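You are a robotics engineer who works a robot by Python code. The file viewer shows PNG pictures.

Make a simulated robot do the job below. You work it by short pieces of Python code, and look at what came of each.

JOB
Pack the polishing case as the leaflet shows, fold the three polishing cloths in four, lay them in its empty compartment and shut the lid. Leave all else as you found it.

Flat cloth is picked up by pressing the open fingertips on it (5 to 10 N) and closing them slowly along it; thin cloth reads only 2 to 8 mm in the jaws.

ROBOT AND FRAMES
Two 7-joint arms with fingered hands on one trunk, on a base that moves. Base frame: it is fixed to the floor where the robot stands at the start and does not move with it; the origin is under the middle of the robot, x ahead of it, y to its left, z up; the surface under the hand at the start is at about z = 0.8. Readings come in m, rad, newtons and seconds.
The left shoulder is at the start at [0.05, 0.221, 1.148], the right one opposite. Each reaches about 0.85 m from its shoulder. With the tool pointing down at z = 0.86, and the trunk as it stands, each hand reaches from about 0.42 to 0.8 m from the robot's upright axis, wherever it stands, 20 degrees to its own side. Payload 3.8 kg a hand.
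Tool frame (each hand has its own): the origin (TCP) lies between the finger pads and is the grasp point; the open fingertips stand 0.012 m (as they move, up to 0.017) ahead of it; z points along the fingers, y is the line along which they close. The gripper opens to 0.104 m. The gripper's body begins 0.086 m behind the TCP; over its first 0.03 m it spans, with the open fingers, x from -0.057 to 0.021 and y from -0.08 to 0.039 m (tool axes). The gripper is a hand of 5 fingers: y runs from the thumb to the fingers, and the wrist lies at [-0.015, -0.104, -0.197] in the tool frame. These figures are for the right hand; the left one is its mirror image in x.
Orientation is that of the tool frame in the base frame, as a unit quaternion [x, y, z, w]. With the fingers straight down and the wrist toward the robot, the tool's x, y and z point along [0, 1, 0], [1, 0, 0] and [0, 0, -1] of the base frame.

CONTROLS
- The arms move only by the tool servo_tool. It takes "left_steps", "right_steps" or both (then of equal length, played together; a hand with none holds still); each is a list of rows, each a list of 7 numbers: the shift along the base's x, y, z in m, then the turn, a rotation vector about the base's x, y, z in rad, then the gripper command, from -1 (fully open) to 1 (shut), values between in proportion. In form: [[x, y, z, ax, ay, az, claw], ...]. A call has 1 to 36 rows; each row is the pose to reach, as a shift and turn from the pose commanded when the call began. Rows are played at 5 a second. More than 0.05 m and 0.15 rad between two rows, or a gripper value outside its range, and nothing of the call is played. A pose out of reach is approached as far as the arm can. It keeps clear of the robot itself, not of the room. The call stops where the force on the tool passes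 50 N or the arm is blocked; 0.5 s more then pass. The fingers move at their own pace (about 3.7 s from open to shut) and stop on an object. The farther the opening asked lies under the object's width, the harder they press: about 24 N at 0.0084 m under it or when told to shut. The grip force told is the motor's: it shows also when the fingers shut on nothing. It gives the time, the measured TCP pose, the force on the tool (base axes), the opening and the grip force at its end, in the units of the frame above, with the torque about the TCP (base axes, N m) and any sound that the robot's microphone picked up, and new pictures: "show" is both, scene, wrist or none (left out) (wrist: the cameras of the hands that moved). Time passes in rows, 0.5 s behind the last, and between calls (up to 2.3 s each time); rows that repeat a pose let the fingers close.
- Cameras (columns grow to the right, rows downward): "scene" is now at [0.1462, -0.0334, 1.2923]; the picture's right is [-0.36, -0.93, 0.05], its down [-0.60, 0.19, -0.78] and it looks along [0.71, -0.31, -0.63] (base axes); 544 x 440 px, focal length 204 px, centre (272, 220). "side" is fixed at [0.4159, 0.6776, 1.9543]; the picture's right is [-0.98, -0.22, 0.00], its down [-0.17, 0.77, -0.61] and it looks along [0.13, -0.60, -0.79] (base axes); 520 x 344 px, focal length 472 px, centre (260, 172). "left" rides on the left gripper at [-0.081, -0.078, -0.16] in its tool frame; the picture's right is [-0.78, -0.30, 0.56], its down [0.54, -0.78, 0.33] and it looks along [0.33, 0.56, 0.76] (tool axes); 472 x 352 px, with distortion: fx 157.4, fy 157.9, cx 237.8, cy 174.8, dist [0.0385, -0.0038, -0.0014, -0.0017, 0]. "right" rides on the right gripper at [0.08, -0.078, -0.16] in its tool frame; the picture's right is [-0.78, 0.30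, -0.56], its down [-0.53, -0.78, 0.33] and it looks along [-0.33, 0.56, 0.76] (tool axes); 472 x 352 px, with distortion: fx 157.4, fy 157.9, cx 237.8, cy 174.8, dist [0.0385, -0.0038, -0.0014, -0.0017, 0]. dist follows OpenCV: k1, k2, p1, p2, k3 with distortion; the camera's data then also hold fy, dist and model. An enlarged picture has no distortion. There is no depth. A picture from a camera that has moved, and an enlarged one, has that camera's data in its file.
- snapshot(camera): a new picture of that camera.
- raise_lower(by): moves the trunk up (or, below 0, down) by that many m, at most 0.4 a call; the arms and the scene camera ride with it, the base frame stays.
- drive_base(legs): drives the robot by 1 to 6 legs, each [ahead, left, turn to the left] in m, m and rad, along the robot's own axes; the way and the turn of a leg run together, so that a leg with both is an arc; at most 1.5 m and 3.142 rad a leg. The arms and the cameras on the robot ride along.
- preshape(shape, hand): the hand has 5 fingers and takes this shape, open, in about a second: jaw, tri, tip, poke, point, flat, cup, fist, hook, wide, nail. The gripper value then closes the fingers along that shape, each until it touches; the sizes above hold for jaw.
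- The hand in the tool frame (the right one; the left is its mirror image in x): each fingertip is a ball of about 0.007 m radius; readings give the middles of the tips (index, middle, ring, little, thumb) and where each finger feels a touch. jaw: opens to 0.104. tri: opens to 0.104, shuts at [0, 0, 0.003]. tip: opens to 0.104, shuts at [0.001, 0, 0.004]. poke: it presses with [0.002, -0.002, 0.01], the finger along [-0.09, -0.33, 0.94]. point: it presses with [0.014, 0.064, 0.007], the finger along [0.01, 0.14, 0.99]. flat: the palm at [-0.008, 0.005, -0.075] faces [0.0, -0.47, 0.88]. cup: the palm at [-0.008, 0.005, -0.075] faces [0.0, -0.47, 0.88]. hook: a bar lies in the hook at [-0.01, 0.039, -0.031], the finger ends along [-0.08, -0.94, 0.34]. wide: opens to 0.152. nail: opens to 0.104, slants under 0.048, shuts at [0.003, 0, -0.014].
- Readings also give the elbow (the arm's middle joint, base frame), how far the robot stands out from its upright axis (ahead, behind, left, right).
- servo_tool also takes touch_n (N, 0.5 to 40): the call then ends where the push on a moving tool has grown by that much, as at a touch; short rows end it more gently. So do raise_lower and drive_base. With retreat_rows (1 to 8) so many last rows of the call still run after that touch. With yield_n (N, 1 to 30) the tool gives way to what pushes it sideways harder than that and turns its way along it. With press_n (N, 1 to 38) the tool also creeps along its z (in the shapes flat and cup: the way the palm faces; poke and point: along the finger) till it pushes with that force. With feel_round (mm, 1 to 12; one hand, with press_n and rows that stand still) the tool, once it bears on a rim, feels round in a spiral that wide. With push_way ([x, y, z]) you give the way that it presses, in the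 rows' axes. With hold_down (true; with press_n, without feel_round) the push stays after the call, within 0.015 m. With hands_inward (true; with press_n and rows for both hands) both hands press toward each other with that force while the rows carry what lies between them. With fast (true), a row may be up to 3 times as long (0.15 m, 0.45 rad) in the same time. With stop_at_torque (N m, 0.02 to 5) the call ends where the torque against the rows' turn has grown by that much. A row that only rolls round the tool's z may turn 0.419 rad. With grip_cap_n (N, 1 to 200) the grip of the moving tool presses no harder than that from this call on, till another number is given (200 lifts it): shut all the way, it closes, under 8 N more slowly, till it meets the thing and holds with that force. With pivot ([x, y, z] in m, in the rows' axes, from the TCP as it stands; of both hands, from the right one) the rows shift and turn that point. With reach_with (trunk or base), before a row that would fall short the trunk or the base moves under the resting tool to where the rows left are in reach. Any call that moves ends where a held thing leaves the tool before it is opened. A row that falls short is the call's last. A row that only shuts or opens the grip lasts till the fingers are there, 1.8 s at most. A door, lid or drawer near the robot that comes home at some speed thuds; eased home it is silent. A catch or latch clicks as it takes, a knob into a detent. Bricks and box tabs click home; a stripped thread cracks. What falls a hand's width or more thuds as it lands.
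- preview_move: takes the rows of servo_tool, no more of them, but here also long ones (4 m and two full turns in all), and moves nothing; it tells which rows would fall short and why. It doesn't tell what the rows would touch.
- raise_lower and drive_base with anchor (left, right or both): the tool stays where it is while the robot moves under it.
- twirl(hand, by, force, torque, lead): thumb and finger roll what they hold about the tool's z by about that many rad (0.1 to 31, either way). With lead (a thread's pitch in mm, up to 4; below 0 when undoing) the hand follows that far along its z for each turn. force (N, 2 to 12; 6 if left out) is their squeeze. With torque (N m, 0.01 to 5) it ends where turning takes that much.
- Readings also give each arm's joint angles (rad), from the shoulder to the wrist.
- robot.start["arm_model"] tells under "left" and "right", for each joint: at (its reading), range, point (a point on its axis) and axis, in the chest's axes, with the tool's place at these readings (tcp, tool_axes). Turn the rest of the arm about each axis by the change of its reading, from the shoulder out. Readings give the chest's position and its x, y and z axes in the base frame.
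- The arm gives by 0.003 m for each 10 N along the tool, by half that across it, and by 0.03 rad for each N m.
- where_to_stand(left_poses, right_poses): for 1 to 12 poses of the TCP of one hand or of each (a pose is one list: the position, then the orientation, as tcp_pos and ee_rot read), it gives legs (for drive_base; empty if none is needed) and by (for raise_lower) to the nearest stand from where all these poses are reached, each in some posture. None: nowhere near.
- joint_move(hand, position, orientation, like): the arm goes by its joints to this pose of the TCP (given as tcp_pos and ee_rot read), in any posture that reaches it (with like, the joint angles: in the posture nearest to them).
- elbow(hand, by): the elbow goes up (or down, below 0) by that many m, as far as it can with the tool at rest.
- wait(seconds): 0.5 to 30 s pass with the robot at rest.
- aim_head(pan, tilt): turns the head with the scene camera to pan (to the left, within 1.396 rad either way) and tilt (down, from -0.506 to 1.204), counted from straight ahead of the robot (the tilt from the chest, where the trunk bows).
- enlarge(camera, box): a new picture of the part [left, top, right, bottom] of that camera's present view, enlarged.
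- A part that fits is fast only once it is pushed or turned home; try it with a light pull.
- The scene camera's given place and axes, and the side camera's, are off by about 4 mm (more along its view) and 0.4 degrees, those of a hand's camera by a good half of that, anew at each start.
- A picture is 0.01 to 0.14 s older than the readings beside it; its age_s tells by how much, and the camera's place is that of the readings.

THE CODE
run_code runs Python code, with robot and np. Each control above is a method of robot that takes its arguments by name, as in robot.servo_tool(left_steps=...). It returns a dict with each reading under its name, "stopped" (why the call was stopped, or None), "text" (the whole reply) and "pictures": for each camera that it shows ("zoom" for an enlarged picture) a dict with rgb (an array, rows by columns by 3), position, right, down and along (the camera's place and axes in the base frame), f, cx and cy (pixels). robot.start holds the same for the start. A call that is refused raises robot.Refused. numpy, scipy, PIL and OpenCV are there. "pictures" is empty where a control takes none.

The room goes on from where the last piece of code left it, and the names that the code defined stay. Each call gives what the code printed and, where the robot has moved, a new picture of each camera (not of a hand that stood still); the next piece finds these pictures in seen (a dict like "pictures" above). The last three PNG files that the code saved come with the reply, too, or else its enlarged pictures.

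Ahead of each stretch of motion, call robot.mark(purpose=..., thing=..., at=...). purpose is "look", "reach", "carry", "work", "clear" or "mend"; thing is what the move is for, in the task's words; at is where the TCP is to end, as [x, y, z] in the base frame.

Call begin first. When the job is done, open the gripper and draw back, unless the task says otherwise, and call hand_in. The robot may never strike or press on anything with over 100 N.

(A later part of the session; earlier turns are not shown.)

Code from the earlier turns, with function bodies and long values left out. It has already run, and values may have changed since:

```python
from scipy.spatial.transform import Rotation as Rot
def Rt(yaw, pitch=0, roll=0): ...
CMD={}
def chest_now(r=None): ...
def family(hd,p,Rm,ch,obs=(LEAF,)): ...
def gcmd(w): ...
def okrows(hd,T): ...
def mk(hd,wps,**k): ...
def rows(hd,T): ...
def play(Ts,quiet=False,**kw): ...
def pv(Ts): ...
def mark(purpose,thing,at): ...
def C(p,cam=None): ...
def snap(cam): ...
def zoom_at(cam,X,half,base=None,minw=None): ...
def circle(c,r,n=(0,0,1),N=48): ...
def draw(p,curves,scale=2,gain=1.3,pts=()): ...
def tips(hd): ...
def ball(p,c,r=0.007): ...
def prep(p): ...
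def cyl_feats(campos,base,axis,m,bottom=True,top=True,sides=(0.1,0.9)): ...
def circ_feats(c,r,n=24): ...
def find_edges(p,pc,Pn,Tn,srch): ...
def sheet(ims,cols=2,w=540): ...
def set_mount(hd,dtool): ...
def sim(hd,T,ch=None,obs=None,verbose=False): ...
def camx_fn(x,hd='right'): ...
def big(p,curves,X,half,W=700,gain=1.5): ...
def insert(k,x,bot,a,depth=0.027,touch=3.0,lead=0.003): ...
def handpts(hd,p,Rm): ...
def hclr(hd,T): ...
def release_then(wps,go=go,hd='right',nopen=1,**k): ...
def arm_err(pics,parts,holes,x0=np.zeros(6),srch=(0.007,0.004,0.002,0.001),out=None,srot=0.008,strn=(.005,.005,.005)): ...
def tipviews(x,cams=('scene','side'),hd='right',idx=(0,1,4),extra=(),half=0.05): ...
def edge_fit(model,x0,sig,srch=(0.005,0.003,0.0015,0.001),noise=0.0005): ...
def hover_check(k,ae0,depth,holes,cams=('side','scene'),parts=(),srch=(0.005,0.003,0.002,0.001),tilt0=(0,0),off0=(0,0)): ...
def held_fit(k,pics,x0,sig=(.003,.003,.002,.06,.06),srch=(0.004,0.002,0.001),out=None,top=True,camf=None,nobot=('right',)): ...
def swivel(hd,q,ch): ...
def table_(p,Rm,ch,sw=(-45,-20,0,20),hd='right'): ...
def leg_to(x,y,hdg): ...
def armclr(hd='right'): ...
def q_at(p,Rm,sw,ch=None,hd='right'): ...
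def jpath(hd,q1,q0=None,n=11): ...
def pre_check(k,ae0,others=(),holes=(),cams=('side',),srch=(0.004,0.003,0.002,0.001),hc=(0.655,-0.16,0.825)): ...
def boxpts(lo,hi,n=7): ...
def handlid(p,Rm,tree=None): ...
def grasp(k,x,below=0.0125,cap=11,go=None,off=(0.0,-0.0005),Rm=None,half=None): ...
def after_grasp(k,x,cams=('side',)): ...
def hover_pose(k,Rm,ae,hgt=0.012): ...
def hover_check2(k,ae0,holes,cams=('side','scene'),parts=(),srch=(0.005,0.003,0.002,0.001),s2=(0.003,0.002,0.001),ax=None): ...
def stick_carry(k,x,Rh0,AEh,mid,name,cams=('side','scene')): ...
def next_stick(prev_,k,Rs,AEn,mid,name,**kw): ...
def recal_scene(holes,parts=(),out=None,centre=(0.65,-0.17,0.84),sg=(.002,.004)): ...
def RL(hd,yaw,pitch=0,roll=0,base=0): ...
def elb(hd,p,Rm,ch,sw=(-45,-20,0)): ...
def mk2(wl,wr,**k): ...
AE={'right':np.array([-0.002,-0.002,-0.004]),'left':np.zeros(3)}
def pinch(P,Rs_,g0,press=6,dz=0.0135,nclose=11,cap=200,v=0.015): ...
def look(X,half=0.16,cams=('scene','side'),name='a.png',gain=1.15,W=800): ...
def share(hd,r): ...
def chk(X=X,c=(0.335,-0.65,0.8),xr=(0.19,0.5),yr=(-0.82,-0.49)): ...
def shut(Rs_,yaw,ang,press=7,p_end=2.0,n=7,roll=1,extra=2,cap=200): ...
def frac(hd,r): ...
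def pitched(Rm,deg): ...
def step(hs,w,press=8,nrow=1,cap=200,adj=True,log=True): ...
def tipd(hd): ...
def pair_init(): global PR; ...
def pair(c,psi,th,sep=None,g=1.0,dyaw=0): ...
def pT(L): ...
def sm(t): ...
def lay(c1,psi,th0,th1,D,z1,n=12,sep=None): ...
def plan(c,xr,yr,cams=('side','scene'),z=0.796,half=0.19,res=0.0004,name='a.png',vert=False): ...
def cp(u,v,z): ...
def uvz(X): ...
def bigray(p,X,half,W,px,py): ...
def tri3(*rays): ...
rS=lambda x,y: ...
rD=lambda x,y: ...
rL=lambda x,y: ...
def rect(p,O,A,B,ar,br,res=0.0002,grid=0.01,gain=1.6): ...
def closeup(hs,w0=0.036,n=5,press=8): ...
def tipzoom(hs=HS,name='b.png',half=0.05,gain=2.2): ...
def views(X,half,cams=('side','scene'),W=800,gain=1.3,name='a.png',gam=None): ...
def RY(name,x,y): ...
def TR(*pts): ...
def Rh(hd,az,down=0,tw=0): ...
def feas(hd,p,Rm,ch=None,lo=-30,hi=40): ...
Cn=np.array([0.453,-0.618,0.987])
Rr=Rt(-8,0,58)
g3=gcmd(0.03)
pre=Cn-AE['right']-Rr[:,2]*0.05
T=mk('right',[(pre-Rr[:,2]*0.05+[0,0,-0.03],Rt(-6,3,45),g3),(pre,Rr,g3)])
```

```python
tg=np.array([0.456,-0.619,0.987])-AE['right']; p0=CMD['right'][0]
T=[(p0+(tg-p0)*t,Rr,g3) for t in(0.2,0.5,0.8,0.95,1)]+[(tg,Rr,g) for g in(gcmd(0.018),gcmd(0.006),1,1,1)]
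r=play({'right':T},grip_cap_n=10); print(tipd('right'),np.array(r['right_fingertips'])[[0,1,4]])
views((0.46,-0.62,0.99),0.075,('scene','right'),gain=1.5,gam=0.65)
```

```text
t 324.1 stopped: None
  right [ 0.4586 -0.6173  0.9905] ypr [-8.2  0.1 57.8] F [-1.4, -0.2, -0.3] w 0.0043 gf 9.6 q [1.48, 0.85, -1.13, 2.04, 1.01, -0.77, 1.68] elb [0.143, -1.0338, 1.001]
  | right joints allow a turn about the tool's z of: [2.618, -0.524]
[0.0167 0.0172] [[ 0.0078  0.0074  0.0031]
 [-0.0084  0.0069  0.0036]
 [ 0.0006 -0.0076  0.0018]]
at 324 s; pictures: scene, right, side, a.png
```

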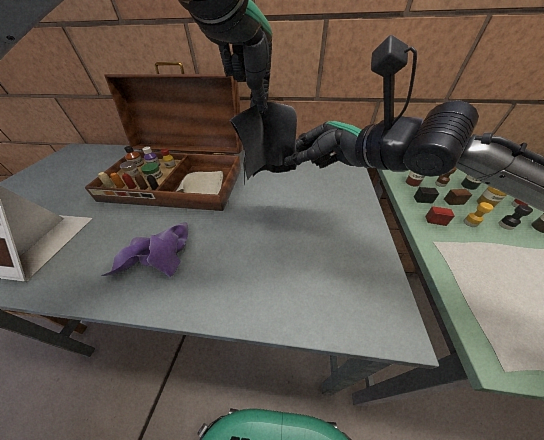

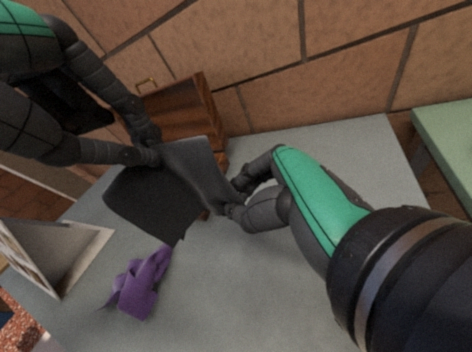

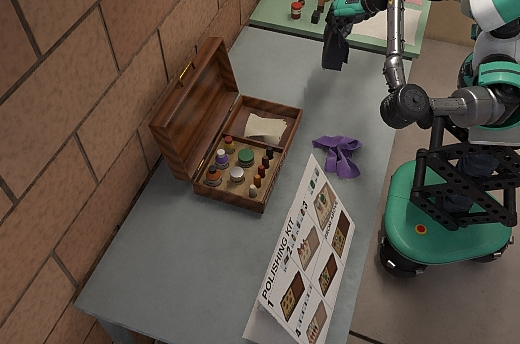

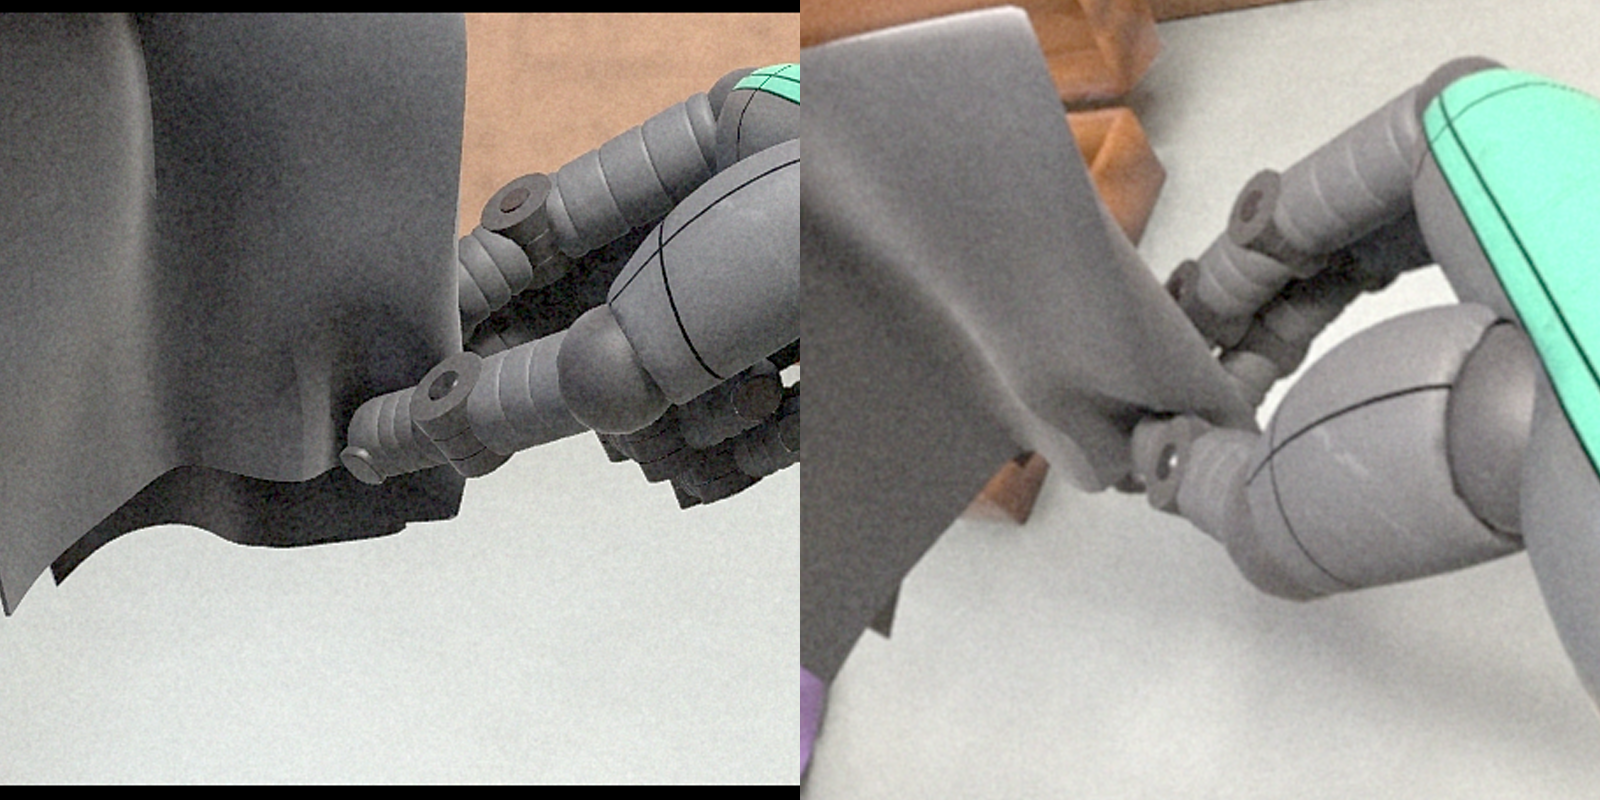

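```python
pr=np.array([0.47,-0.655,1.115]); pl=np.array([0.468,-0.575,1.155]); Rr2=Rt(-8,5,45); Rl=CMD['left'][1]
Ts=mk2([(pl,Rl,1.0)],[(pr,Rr2,1.0)],v=0.025)
n1=len(Ts['left']); g3=gcmd(0.03)
sv0=list(CMD['left']); CMD['left']=[pl,Rl,g3]
T2=[(pl,Rl,g3)]*3+mk('left',[(np.array([0.468,-0.54,1.165]),Rt(-8,8,-12),g3),(np.array([0.47,-0.47,1.10]),Rt(-5,0,-50),g3)])
CMD['left']=sv0; Ts['left']+=T2; Ts['right']+=[Ts['right'][-1]]*len(T2)
print(len(Ts['left']),pv(Ts),hclr('left',Ts['left']))
mark('mend','grey polishing cloth',pr)
r=play(Ts); print(tipd('right'),armclr('right'),armclr('left'))
views((0.47,-0.64,0.98),0.17,('scene','side'),gain=1.3,gam=0.7)
views((0.47,-0.64,0.99),0.13,('left','right'),name='b.png',gain=1.3,gam=0.7)
```

```text
21 every row is in reach {'leaf': 0.223, 'lid': 0.274}
t 329.4 stopped: None
  left [ 0.4713 -0.4701  1.0997] ypr [ -4.7  -0.  -49.9] F [0.2, -0.6, 0.4] w 0.03 gf 0.0 q [1.53, 1.13, -0.76, 1.85, 1.71, -1.11, 0.99] elb [0.1591, -0.1321, 1.039]
  right [ 0.4701 -0.6545  1.1146] ypr [-8.1 -5.  45.1] F [-1.0, 0.0, -0.6] w 0.0038 gf 10.1 q [1.82, 0.78, -1.05, 1.87, 1.29, -1.12, 1.42] elb [0.1659, -1.0211, 1.0739]
  | left joints allow a turn about the tool's z of: [2.269, -2.094]
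  | right joints allow a turn about the tool's z of: [2.269, -2.793]
[0.0167 0.0172] swivel -17 leaf 0.600 lid 0.378 swivel -25 leaf 0.180 lid 0.278
at 330 s; pictures: scene, right, left, side, a.png, b.png
```

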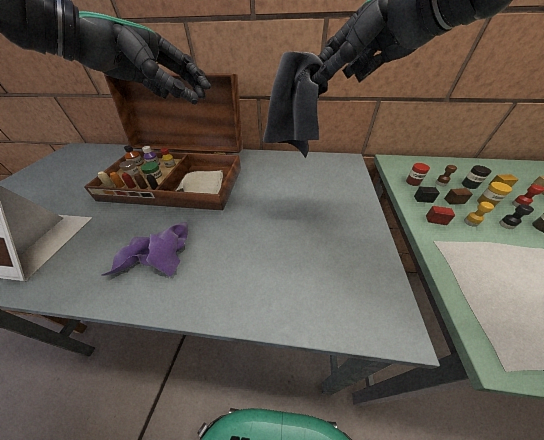

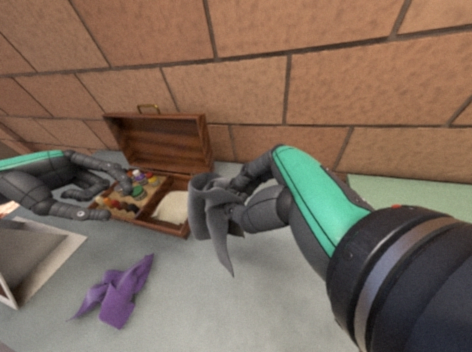

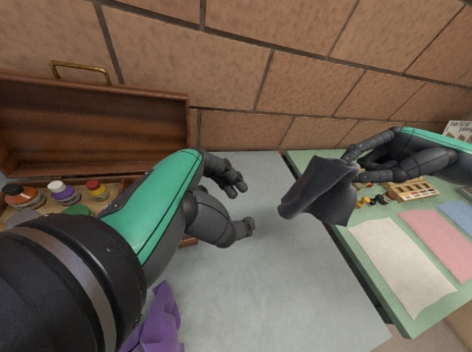

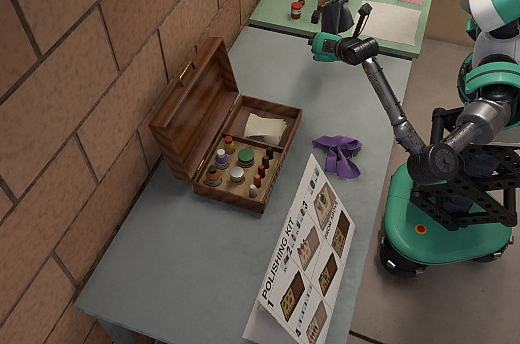

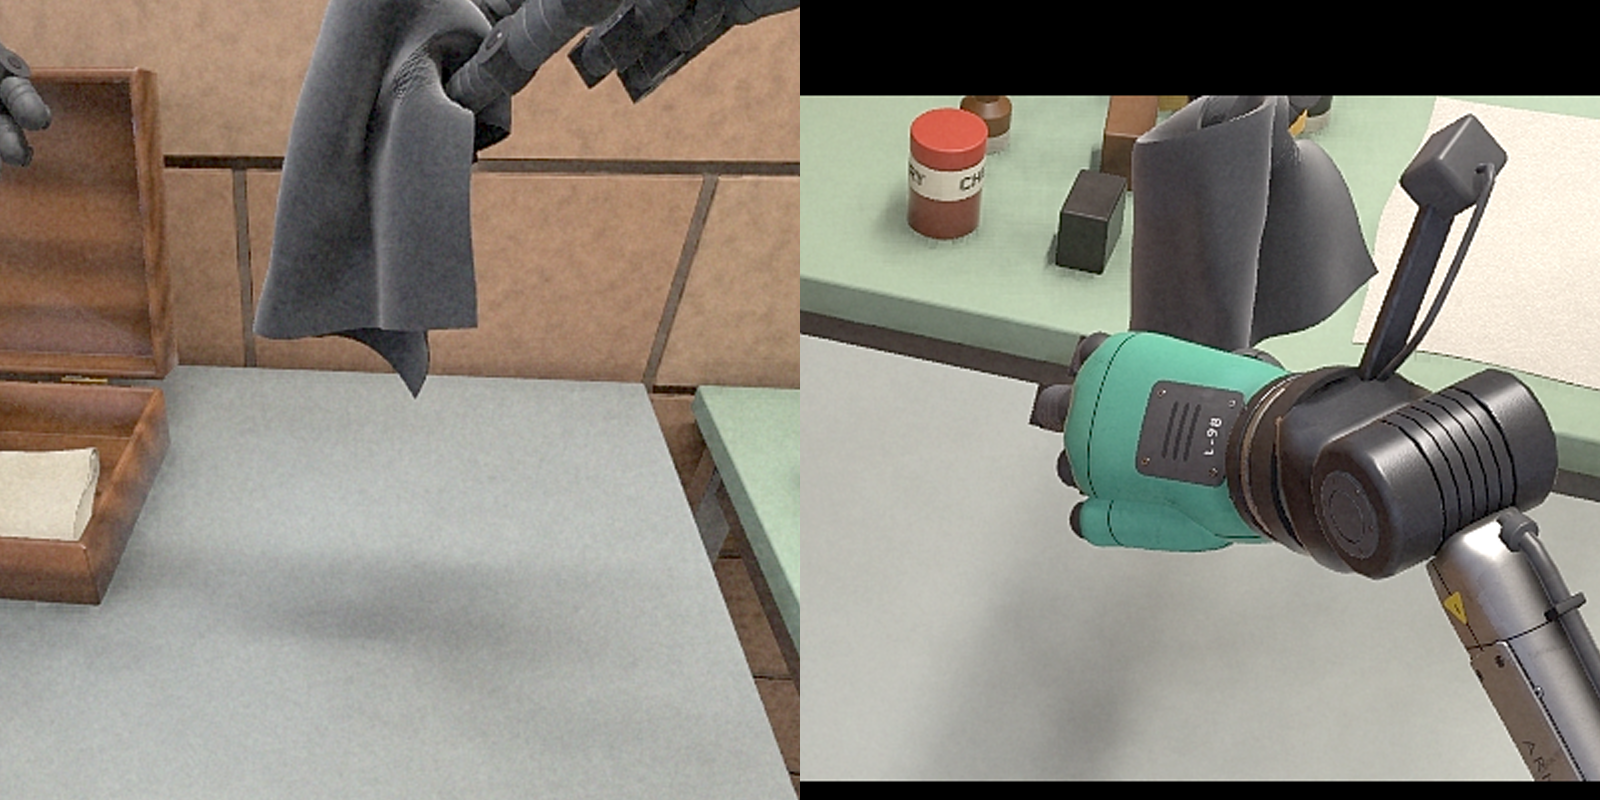

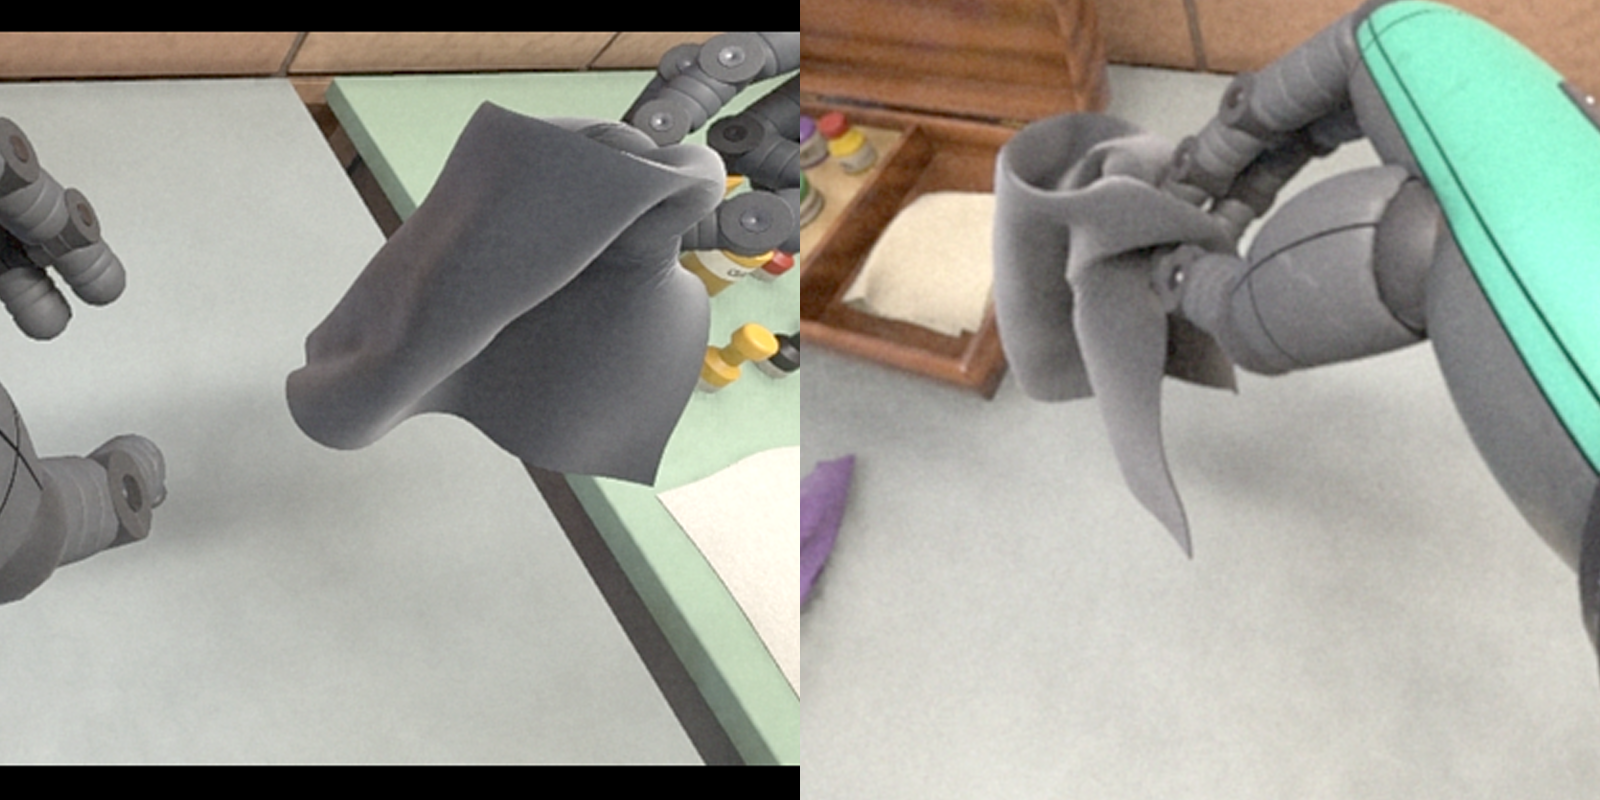

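```python
print(TR(('a',476,327),('a',1377,271),('b',655,486),('b',1190,557)))
print('lowest',TR(('a',416,398),('b',1237,393)))
print('valley',TR(('a',380,329),('b',440,411)))
print('edge top',TR(('a',472,112),('b',708,292)))
views((0.43,-0.64,1.05),0.09,('scene','left'),gain=1.4,gam=0.7)
views((0.45,-0.64,1.06),0.09,('side','right'),name='b.png',gain=1.4,gam=0.7)
```

```text
(array([ 0.4036, -0.6586,  1.0467]), np.float64(0.0016))
lowest (array([ 0.4813, -0.6514,  0.9739]), np.float64(0.0016))
valley (array([ 0.4539, -0.6259,  1.0225]), np.float64(0.0017))
edge top (array([ 0.4406, -0.6545,  1.1088]), np.float64(0.0015))
at 330 s; pictures: a.png, b.png
```

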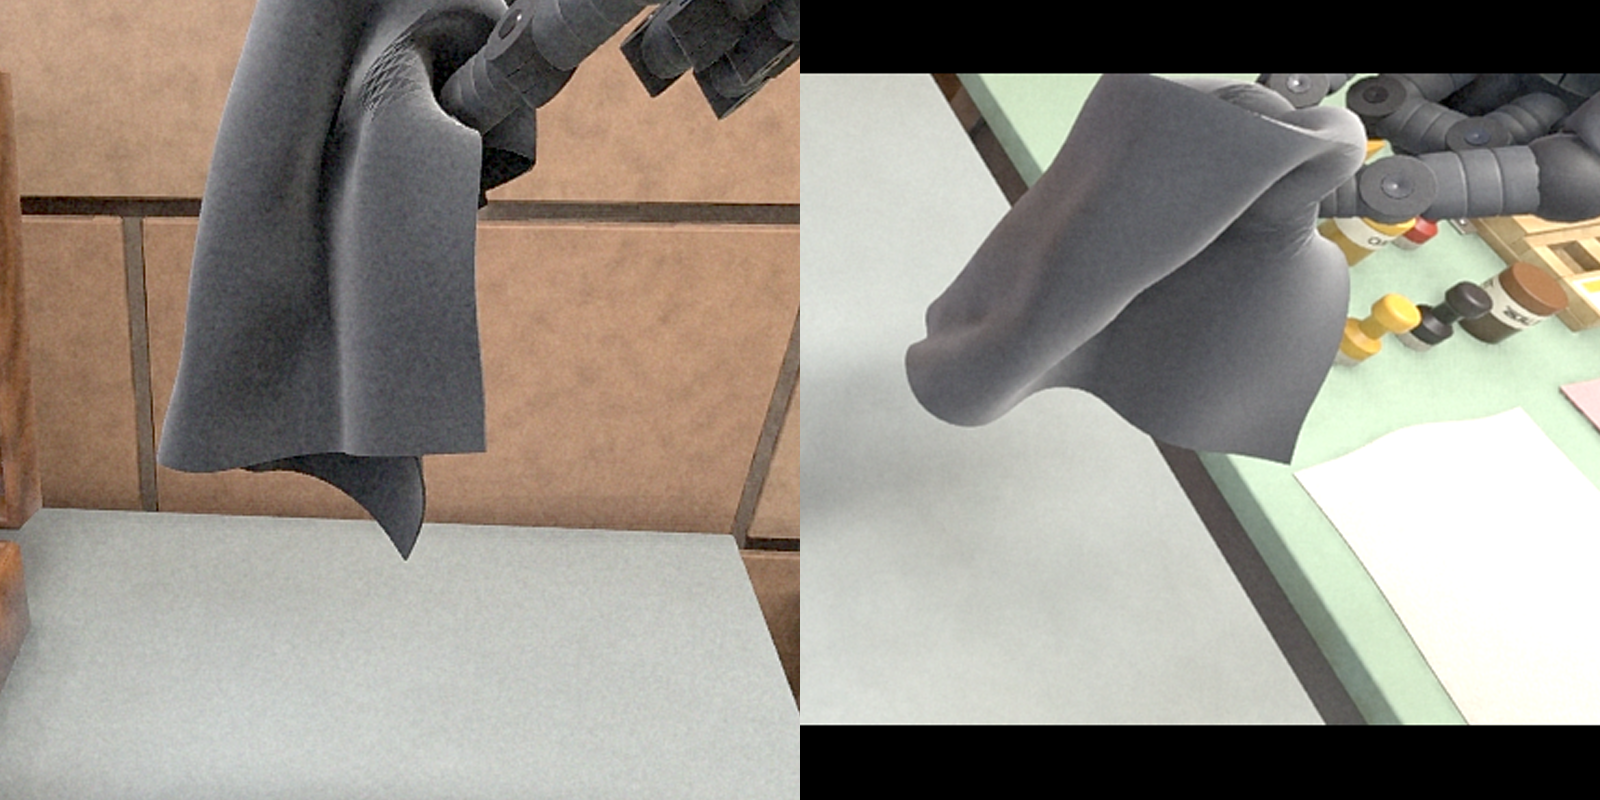

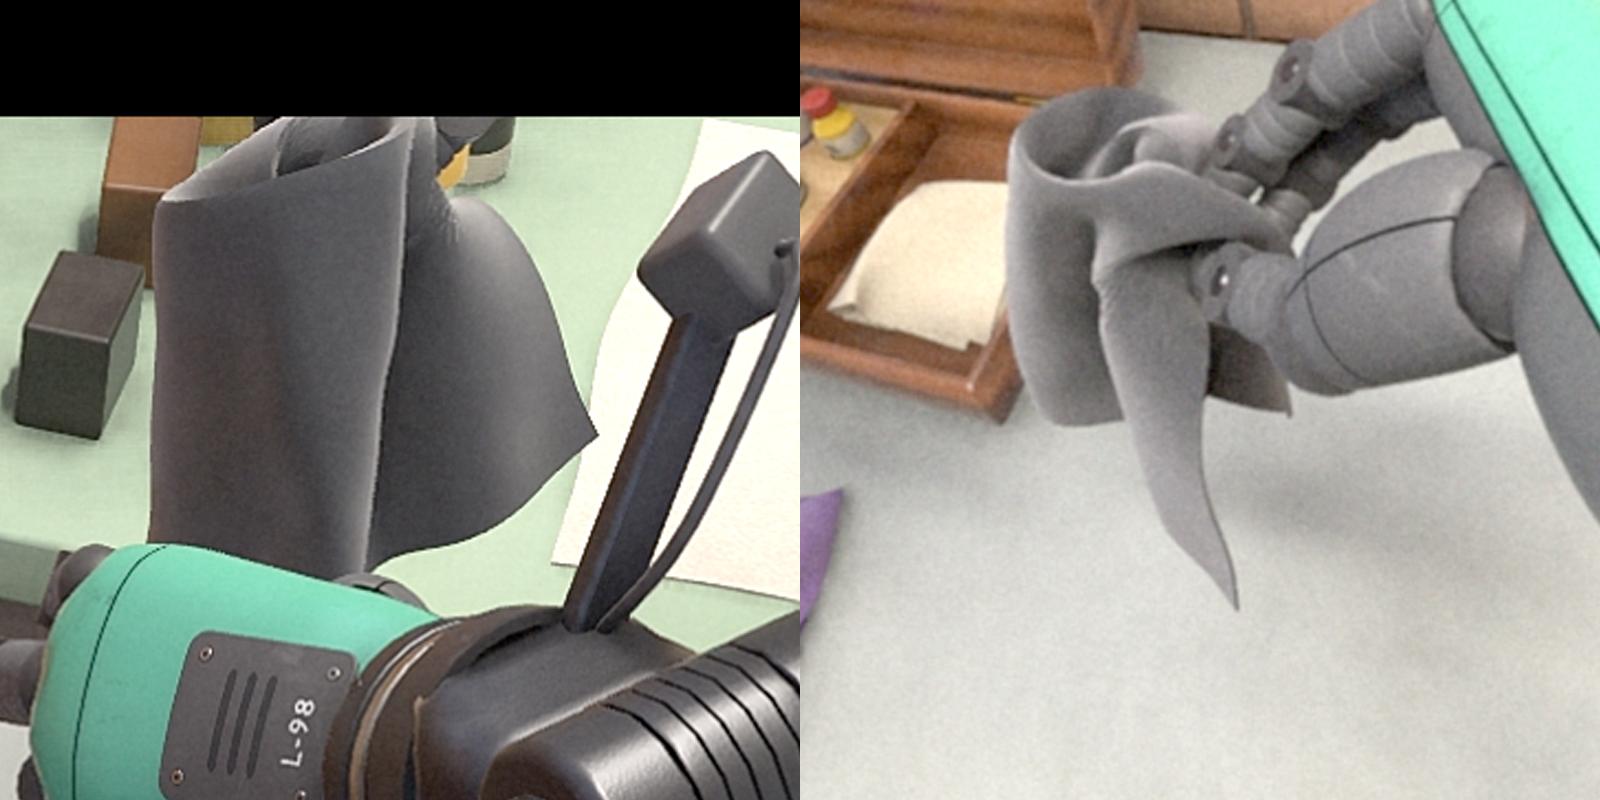

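```python
def hh(pl,Rl,pr,Rr):
    A=handpts('left',pl,Rl); B=handpts('right',pr,Rr)
    return float((np.linalg.norm(A[:,None,:3]-B[None,:,:3],axis=2)-A[:,None,3]-B[None,:,3]).min())
off0=np.array([0.4036,-0.6586,1.0467])-np.array([0.468,-0.6565,1.1106])
for D_,pr in((-30,(0.53,-0.62,1.11)),(-50,(0.53,-0.62,1.11)),(-70,(0.50,-0.64,1.11))):
    Rz=Rot.from_euler('z',D_,degrees=True).as_matrix(); Rr_=Rz@Rr2; Cn=np.array(pr)+Rz@off0
    print(D_,'R',feas('right',pr,Rr_,lo=-30,hi=70))
    for d in(5,25,45):
        for nm,Rl_ in(('pron',Rt(25+D_-90,0,90-d)),('sup',Rt(25+D_+90,0,-(90-d)))):
            print('    ',d,nm,'clr %.3f'%hh(Cn,Rl_,np.array(pr),Rr_),feas('left',Cn,Rl_,lo=-50,hi=40))
```

```text
-30 R m0.73 at sw 10 (-91..65) q[2.2, 0.5, -1.6, 1.7, 1.0, -1.3, 2.1]
     5 pron clr 0.038 m0.21 at sw -50 (-108..43) q[0.8, 0.5, -0.5, 2.3, 0.5, -0.9, -1.1]
     5 sup clr 0.013 sw -90..85 only
     25 pron clr 0.011 m0.33 at sw -50 (-106..45) q[1.1, 0.5, -0.5, 2.2, 0.8, -1.3, -1.0]
     25 sup clr -0.038 m0.11 at sw 39 (33..77) q[2.5, 0.2, -2.0, 1.9, 1.1, -1.9, -2.8]
     45 pron clr -0.016 m0.56 at sw -44 (-107..47) q[1.3, 0.5, -0.6, 2.0, 1.1, -1.4, -0.8]
     45 sup clr -0.055 none
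-50 R m0.52 at sw 24 (-75..71) q[2.4, 0.3, -1.7, 1.6, 1.1, -1.5, 2.5]
     5 pron clr 0.038 m0.41 at sw -39 (-115..30) q[0.9, 0.8, -0.4, 2.1, 1.4, -0.7, -1.7]
     5 sup clr 0.013 m0.33 at sw -50 (-99..76) q[1.0, 0.3, -0.8, 2.2, -0.6, -1.7, 2.4]
     25 pron clr 0.011 m0.53 at sw -48 (-115..35) q[1.1, 0.6, -0.4, 2.0, 1.4, -1.1, -1.5]
     25 sup clr -0.038 m0.11 at sw 0 (-93..64) q[1.9, 0.6, -1.5, 2.1, 0.5, -1.9, 2.9]
     45 pron clr -0.016 m0.76 at sw -31 (-95..31) q[1.5, 0.7, -0.8, 1.8, 1.7, -1.2, -1.3]
     45 sup clr -0.055 m0.21 at sw 16 (-85..65) q[2.3, 0.5, -1.7, 1.9, 1.0, -1.8, 2.8]
-70 R none
     5 pron clr 0.038 m0.64 at sw -47 (-118..-5) q[1.0, 0.7, -0.4, 1.9, 2.0, -1.0, -2.2]
     5 sup clr 0.013 m0.19 at sw -48 (-103..-6) q[0.8, 0.5, -0.7, 2.3, -0.2, -1.3, 2.4]
     25 pron clr 0.011 m0.75 at sw -45 (-107..36) q[1.2, 0.7, -0.5, 1.8, 1.8, -1.2, -1.9]
     25 sup clr -0.038 m0.25 at sw -49 (-103..55) q[1.0, 0.4, -0.6, 2.3, 0.0, -1.7, 2.0]
     45 pron clr -0.016 m0.73 at sw -21 (-85..20) q[1.7, 0.8, -1.1, 1.5, 2.1, -1.3, -1.7]
     45 sup clr -0.055 sw -97..-71 only
at 330 s; pictures: none, as the robot has not moved
```

```python
for D_,pr in((-30,(0.54,-0.62,1.15)),(-42,(0.54,-0.60,1.14))):
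    Rz=Rot.from_euler('z',D_,degrees=True).as_matrix(); Rr_=Rz@Rr2; Cn=np.array(pr)+Rz@off0
    print(D_,Cn,'R',feas('right',pr,Rr_,lo=-30,hi=70))
    for d in(-5,-18):
        for nm,Rl_ in(('pron',Rt(25+D_-90,0,90-d)),('sup',Rt(25+D_+90,0,-(90-d)))):
            print('    ',d,nm,'clr %.3f'%hh(Cn,Rl_,np.array(pr),Rr_),feas('left',Cn,Rl_,lo=-45,hi=40),'|',feas('left',Cn-0.05*Rl_[:,2],Rl_,lo=-45,hi=40))
            T=mk('left',[(Cn-0.07*Rl_[:,2],Rl_,g3),(Cn,Rl_,g3)]); print('        ',len(T),pv({'left':T})[:200])
```

```text
-30 [ 0.4832 -0.5896  1.0861] R m0.71 at sw 7 (-83..63) q[2.2, 0.5, -1.5, 1.6, 1.1, -1.3, 2.0]
     -5 pron clr 0.042 m0.24 at sw -43 (-108..43) q[0.9, 0.6, -0.6, 2.3, 0.4, -0.8, -1.0] | m0.06 at sw -44 (-109..40) q[0.8, 0.7, -0.5, 2.5, 0.4, -0.8, -1.0]
         29 left hand would fall short: row 22, 23, 24, 25, 26 (row 22: joint 4 at its end (1 is at the shoulder); short by 0.004 m and 0.105 rad; another posture of the arm reaches the last pose; with reach_with
     -5 sup clr 0.041 sw 50..93 only | sw 57..83 only
         20 left hand would fall short: row 8, 9, 10, 11, 12, 13, 14 (row 8: joint 4 at its end (1 is at the shoulder); short by 0.005 m and 0.052 rad; another posture of the arm reaches the last pose; with reach
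     -18 pron clr 0.043 m0.26 at sw -45 (-110..42) q[0.8, 0.6, -0.6, 2.3, 0.2, -0.5, -1.1] | m0.09 at sw -44 (-111..37) q[0.7, 0.7, -0.6, 2.4, 0.0, -0.5, -1.0]
         31 left hand would fall short: row 18, 19, 20, 21, 22, 23, 24, 25, 26, 27 (row 18: joint 4 at its end (1 is at the shoulder); short by 0.004 m and 0.105 rad; another posture of the arm reaches the last p
     -18 sup clr 0.043 m0.16 at sw -43 (-92..-32) q[1.1, 0.1, -1.1, 1.8, -1.1, -1.9, 2.8] | m0.06 at sw -43 (-98..79) q[1.1, 0.2, -1.2, 2.0, -1.2, -1.9, 2.7]
         21 left hand would fall short: row 8, 9, 10, 11, 12, 13, 14, 15, 16, 17, 18 (row 8: joint 4 at its end (1 is at the shoulder); short by 0.006 m and 0.07 rad; another posture of the arm reaches the last p
-42 [ 0.4907 -0.5585  1.0761] R m0.59 at sw 18 (-78..70) q[2.4, 0.3, -1.6, 1.5, 1.1, -1.4, 2.3]
     -5 pron clr 0.042 m0.32 at sw -25 (-114..28) q[1.0, 1.0, -0.7, 2.2, 1.1, -0.3, -1.3] | m0.14 at sw -31 (-114..17) q[0.7, 1.0, -0.3, 2.4, 1.0, -0.4, -1.4]
         30 every row is in reach
     -5 sup clr 0.041 m0.26 at sw -43 (-97..80) q[1.1, 0.3, -1.0, 2.1, -0.7, -1.7, 2.6] | m0.15 at sw -42 (-102..-27) q[1.0, 0.4, -1.0, 2.3, -0.8, -1.9, 2.6]
         18 left hand would fall short: row 8, 9, 10, 11, 12, 13, 14, 15, 16 (row 8: joint 4 at its end (1 is at the shoulder); short by 0.005 m and 0.087 rad; another posture of the arm reaches the last pose; wi
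     -18 pron clr 0.043 m0.35 at sw -36 (-114..28) q[0.8, 0.8, -0.5, 2.2, 1.3, -0.2, -1.9] | m0.18 at sw -35 (-114..20) q[0.5, 0.9, -0.3, 2.3, 1.2, -0.2, -1.8]
         31 left hand would fall short: row 19, 20 (row 19: joint 4 at its end (1 is at the shoulder); short by 0.004 m and 0.105 rad; another posture of the arm reaches the last pose; with reach_with the robot l
     -18 sup clr 0.043 m0.16 at sw -41 (-102..-26) q[1.0, 0.4, -1.0, 2.0, -0.9, -1.6, 2.8] | m0.18 at sw -41 (-112..-26) q[1.0, 0.4, -1.1, 2.2, -1.0, -1.7, 2.8]
         19 left hand would fall short: row 8, 9, 10, 11, 12, 13, 14, 15, 16, 17 (row 8: joint 4 at its end (1 is at the shoulder); short by 0.004 m and 0.052 rad; another posture of the arm reaches the last pose
at 330 s; pictures: scene, side
```

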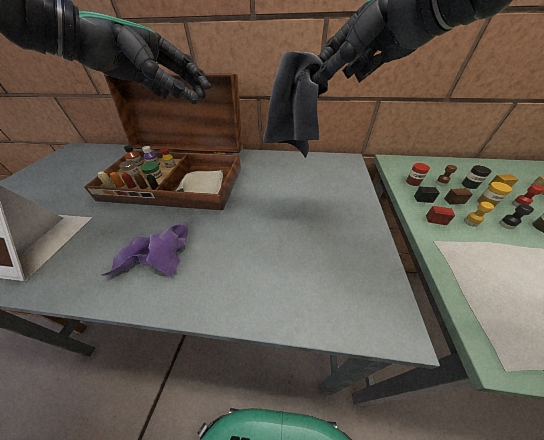

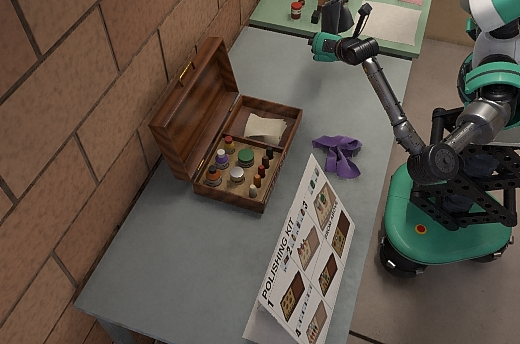

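```python
for D_,pr in((-42,(0.57,-0.64,1.14)),(-50,(0.58,-0.61,1.14))):
    Rz=Rot.from_euler('z',D_,degrees=True).as_matrix(); Rr_=Rz@Rr2; Cn=np.array(pr)+Rz@off0
    print(D_,Cn,'R',feas('right',pr,Rr_,lo=-30,hi=70),pv({'right':mk('right',[(np.array(pr),Rr_,1.0)])})[:100])
    for az,d,tw in((25+D_-20,0,0),(25+D_-20,0,15),(25+D_-20,10,15)):
        Rl_=Rh('left',az,d,tw)
        T=mk('left',[(Cn-0.06*Rl_[:,2],Rl_,g3),(Cn,Rl_,g3)])
        print('    ',az,d,tw,Rl_[:,1].round(2),'clr %.3f'%hh(Cn,Rl_,np.array(pr),Rr_),feas('left',Cn,Rl_,lo=-45,hi=40),len(T),pv({'left':T})[:130])
```

```text
-42 [ 0.5207 -0.5985  1.0761] R m0.65 at sw 15 (-82..74) q[2.3, 0.4, -1.6, 1.5, 1.1, -1.3, 2.2] every row is in reach
     -37 0 0 [0.6 0.8 0. ] clr 0.044 m0.40 at sw -42 (-102..66) q[1.1, 0.4, -0.8, 2.1, -0.4, -1.4, 2.5] 15 every row is in reach
     -37 0 15 [0.58 0.77 0.26] clr 0.040 m0.41 at sw -45 (-106..60) q[1.0, 0.4, -0.8, 2.1, -0.6, -1.2, 2.4] 15 every row is in reach
     -37 10 15 [0.62 0.74 0.25] clr 0.038 m0.39 at sw -45 (-101..13) q[1.1, 0.4, -0.8, 2.1, -0.3, -1.4, 2.2] 14 every row is in reach
-50 [ 0.537  -0.562   1.0761] R m0.57 at sw 21 (-74..83) q[2.4, 0.2, -1.7, 1.3, 1.1, -1.4, 2.3] every row is in reach
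     -45 0 0 [0.71 0.71 0.  ] clr 0.044 m0.37 at sw -42 (-106..48) q[1.0, 0.6, -0.7, 2.1, -0.2, -1.1, 2.5] 14 every row is in reach
     -45 0 15 [0.68 0.68 0.26] clr 0.040 m0.39 at sw -43 (-110..47) q[0.9, 0.6, -0.7, 2.1, -0.3, -1.0, 2.4] 14 every row is in reach
     -45 10 15 [0.71 0.65 0.25] clr 0.038 m0.37 at sw -45 (-105..45) q[1.0, 0.6, -0.6, 2.1, -0.1, -1.1, 2.1] 12 every row is in reach
at 330 s; pictures: scene, side
```

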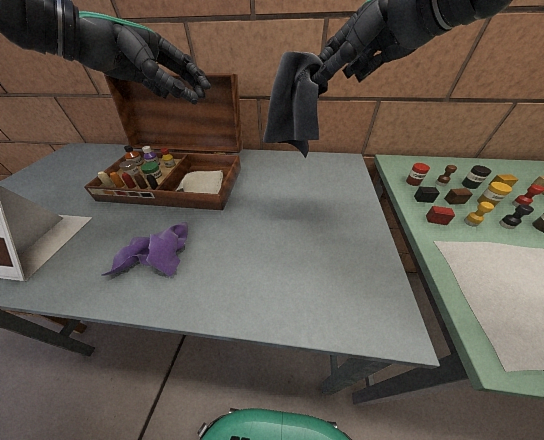

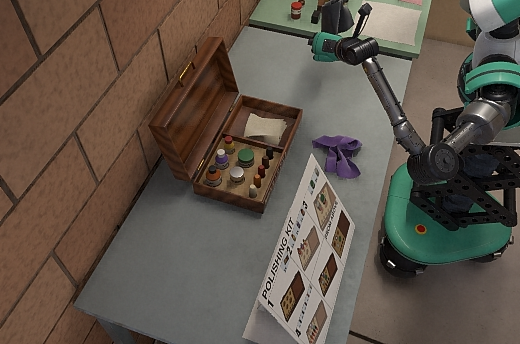

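```python
D_=-45; pr=np.array([0.575,-0.63,1.14]); Rz=Rot.from_euler('z',D_,degrees=True).as_matrix(); Rr_=Rz@Rr2; Cn=pr+AE['right']+Rz@off0
Rl_=Rh('left',-37,5,13); pre=Cn-0.04*Rl_[:,2]-AE['left']
Ts=mk2([(pre,Rl_,g3)],[(pr,Rr_,1.0)],v=0.025,w=0.1)
print(len(Ts['left']),pv(Ts),min(hh(a[0],a[1],b[0],b[1]) for a,b in zip(Ts['left'],Ts['right'])))
mark('mend','grey polishing cloth',Cn)
r=play(Ts); print(tipd('right'),armclr('right'),armclr('left'),Cn)
views(Cn+[0.02,0,0],0.07,('scene','left'),gain=1.4,gam=0.7)
views(Cn+[0.02,0,0],0.07,('side','right'),name='b.png',gain=1.4,gam=0.7)
```

```text
14 every row is in reach 0.062167676260268034
t 333.5 stopped: None
  left [ 0.495  -0.5665  1.0785] ypr [ 51.7 -12.8 -84.6] F [0.6, -0.4, -0.4] w 0.03 gf 0.1 q [1.24, 0.71, -1.0, 2.26, -0.26, -1.44, 2.52] elb [0.217, -0.223, 0.9411]
  right [ 0.5752 -0.6304  1.1399] ypr [-53.4  -4.8  44.8] F [-0.1, 0.3, -0.3] w 0.0038 gf 9.8 q [2.07, 0.27, -1.3, 1.42, 0.78, -1.57, 2.1] elb [0.2292, -0.8901, 1.138]
  | left joints allow a turn about the tool's z of: [3.316, -1.571]
  | right joints allow a turn about the tool's z of: [1.222, -1.571]
[0.0167 0.0187] swivel -5 leaf 0.529 lid 0.307 swivel -26 leaf 0.142 lid 0.304 [ 0.526  -0.5879  1.0721]
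at 335 s; pictures: scene, right, left, side, a.png, b.png
```

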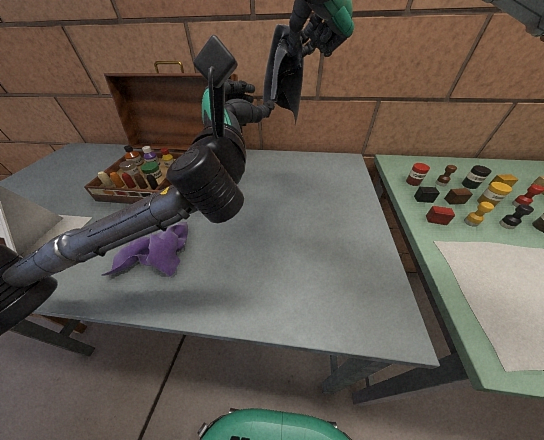

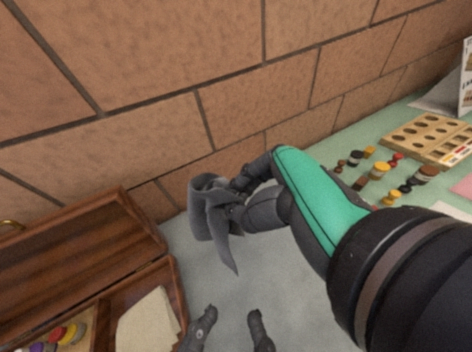

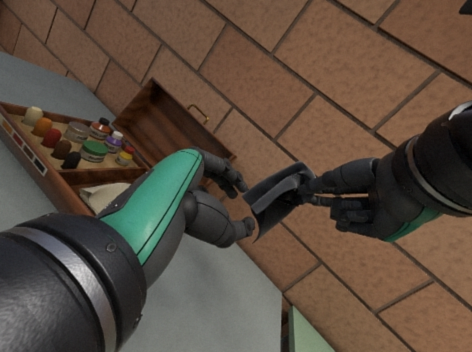

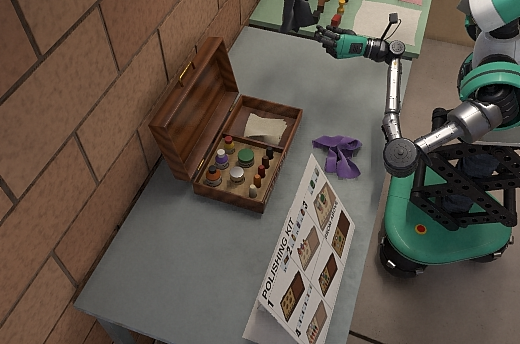

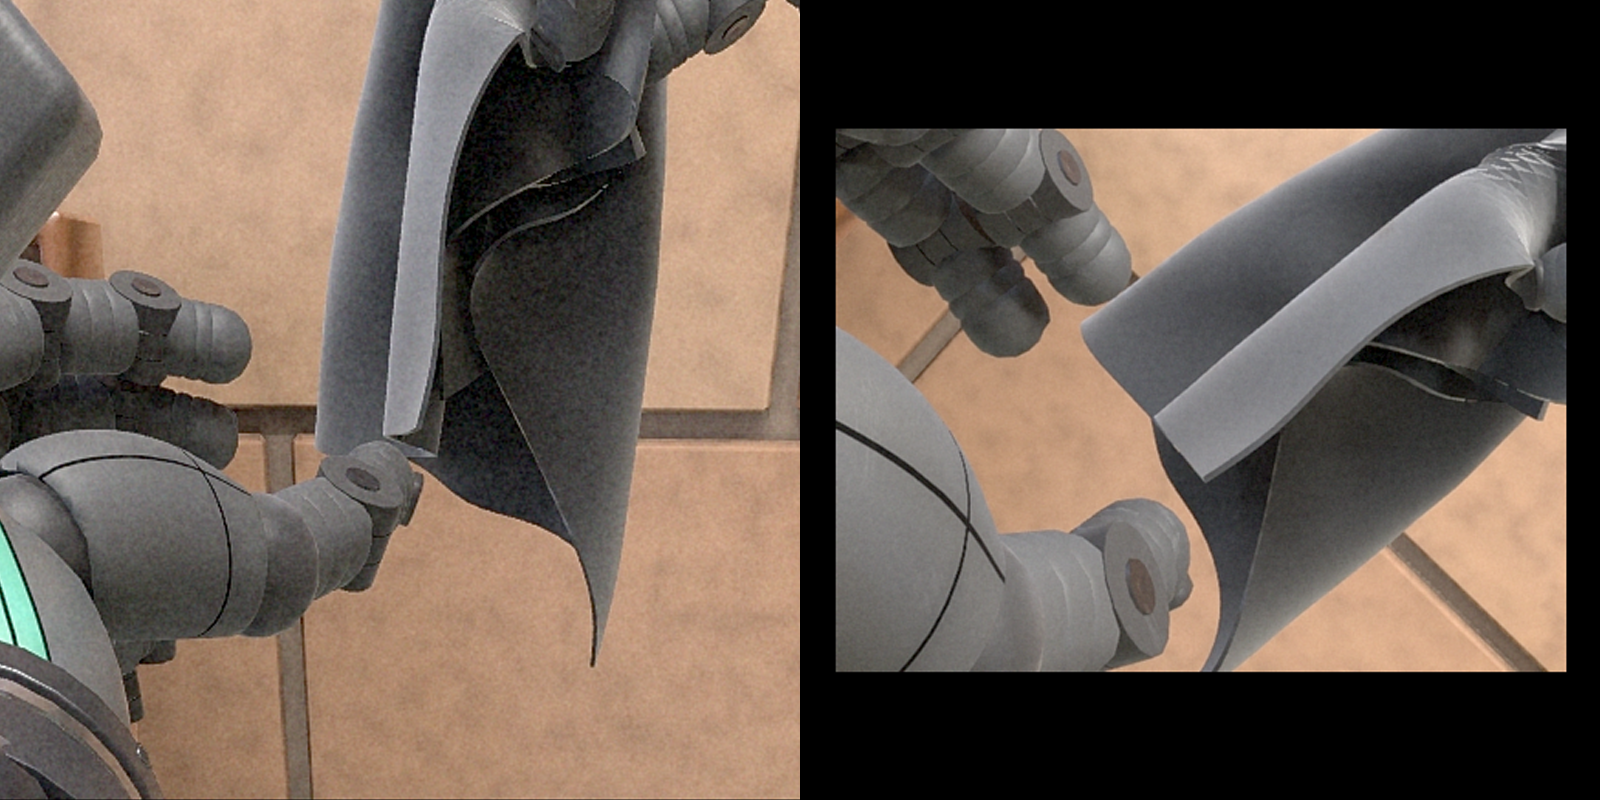

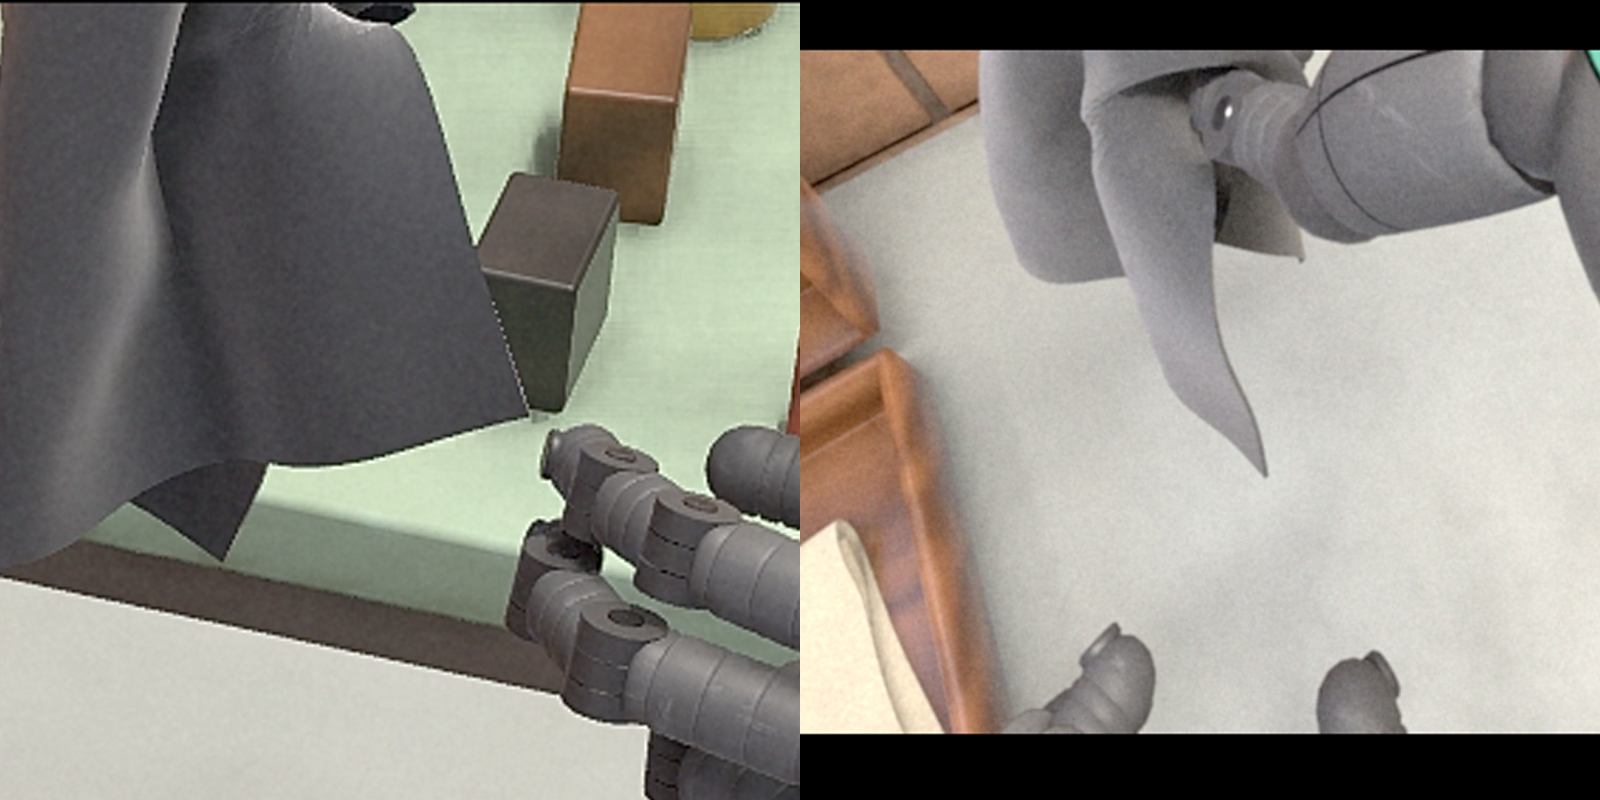

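```python
Cn,e=TR(('a',417,435),('a',1204,482),('b',529,414),('b',1267,477)); print(Cn,e)
bis=Rz@np.array([0.865,0.38,0.33]); tg=Cn+bis*0.019; print(tg,tips('left')[[0,1,4]]+AE['left'])
tg=tg-0.003*Rl_[:,2]-AE['left']; p0=CMD['left'][0]
if e<0.004:
    T=[(p0+(tg-p0)*t,Rl_,g3) for t in(0.2,0.5,0.8,0.95,1)]+[(tg,Rl_,g) for g in(gcmd(0.018),gcmd(0.006),1,1,1)]
    r=play({'left':T},grip_cap_n=10); print(tipd('left'),np.array(r['left_fingertips'])[[0,1,4]])
views(Cn+[0.02,0,0],0.07,('scene','left'),gain=1.4,gam=0.7)
views(Cn+[0.02,0,0],0.07,('side','right'),name='b.png',gain=1.4,gam=0.7)
```

```text
[ 0.523  -0.5926  1.0703] 0.0018
[ 0.5397 -0.5991  1.0766] [[ 0.51   -0.5528  1.0882]
 [ 0.5109 -0.5487  1.071 ]
 [ 0.4827 -0.5839  1.0705]]
t 338.0 stopped: None
  left [ 0.5385 -0.5991  1.0794] ypr [ 51.6 -12.9 -84.5] F [0.8, -0.5, -0.5] w 0.0103 gf 10.1 q [1.3, 0.57, -1.04, 2.06, -0.28, -1.37, 2.52] elb [0.239, -0.259, 0.944]
  | left joints allow a turn about the tool's z of: [3.665, -2.094]
[0.016  0.0161] [[-0.0082  0.0098  0.0038]
 [ 0.0096  0.0083  0.0015]
 [-0.0008 -0.0039  0.0002]]
at 338 s; pictures: scene, left, side, a.png, b.png
```

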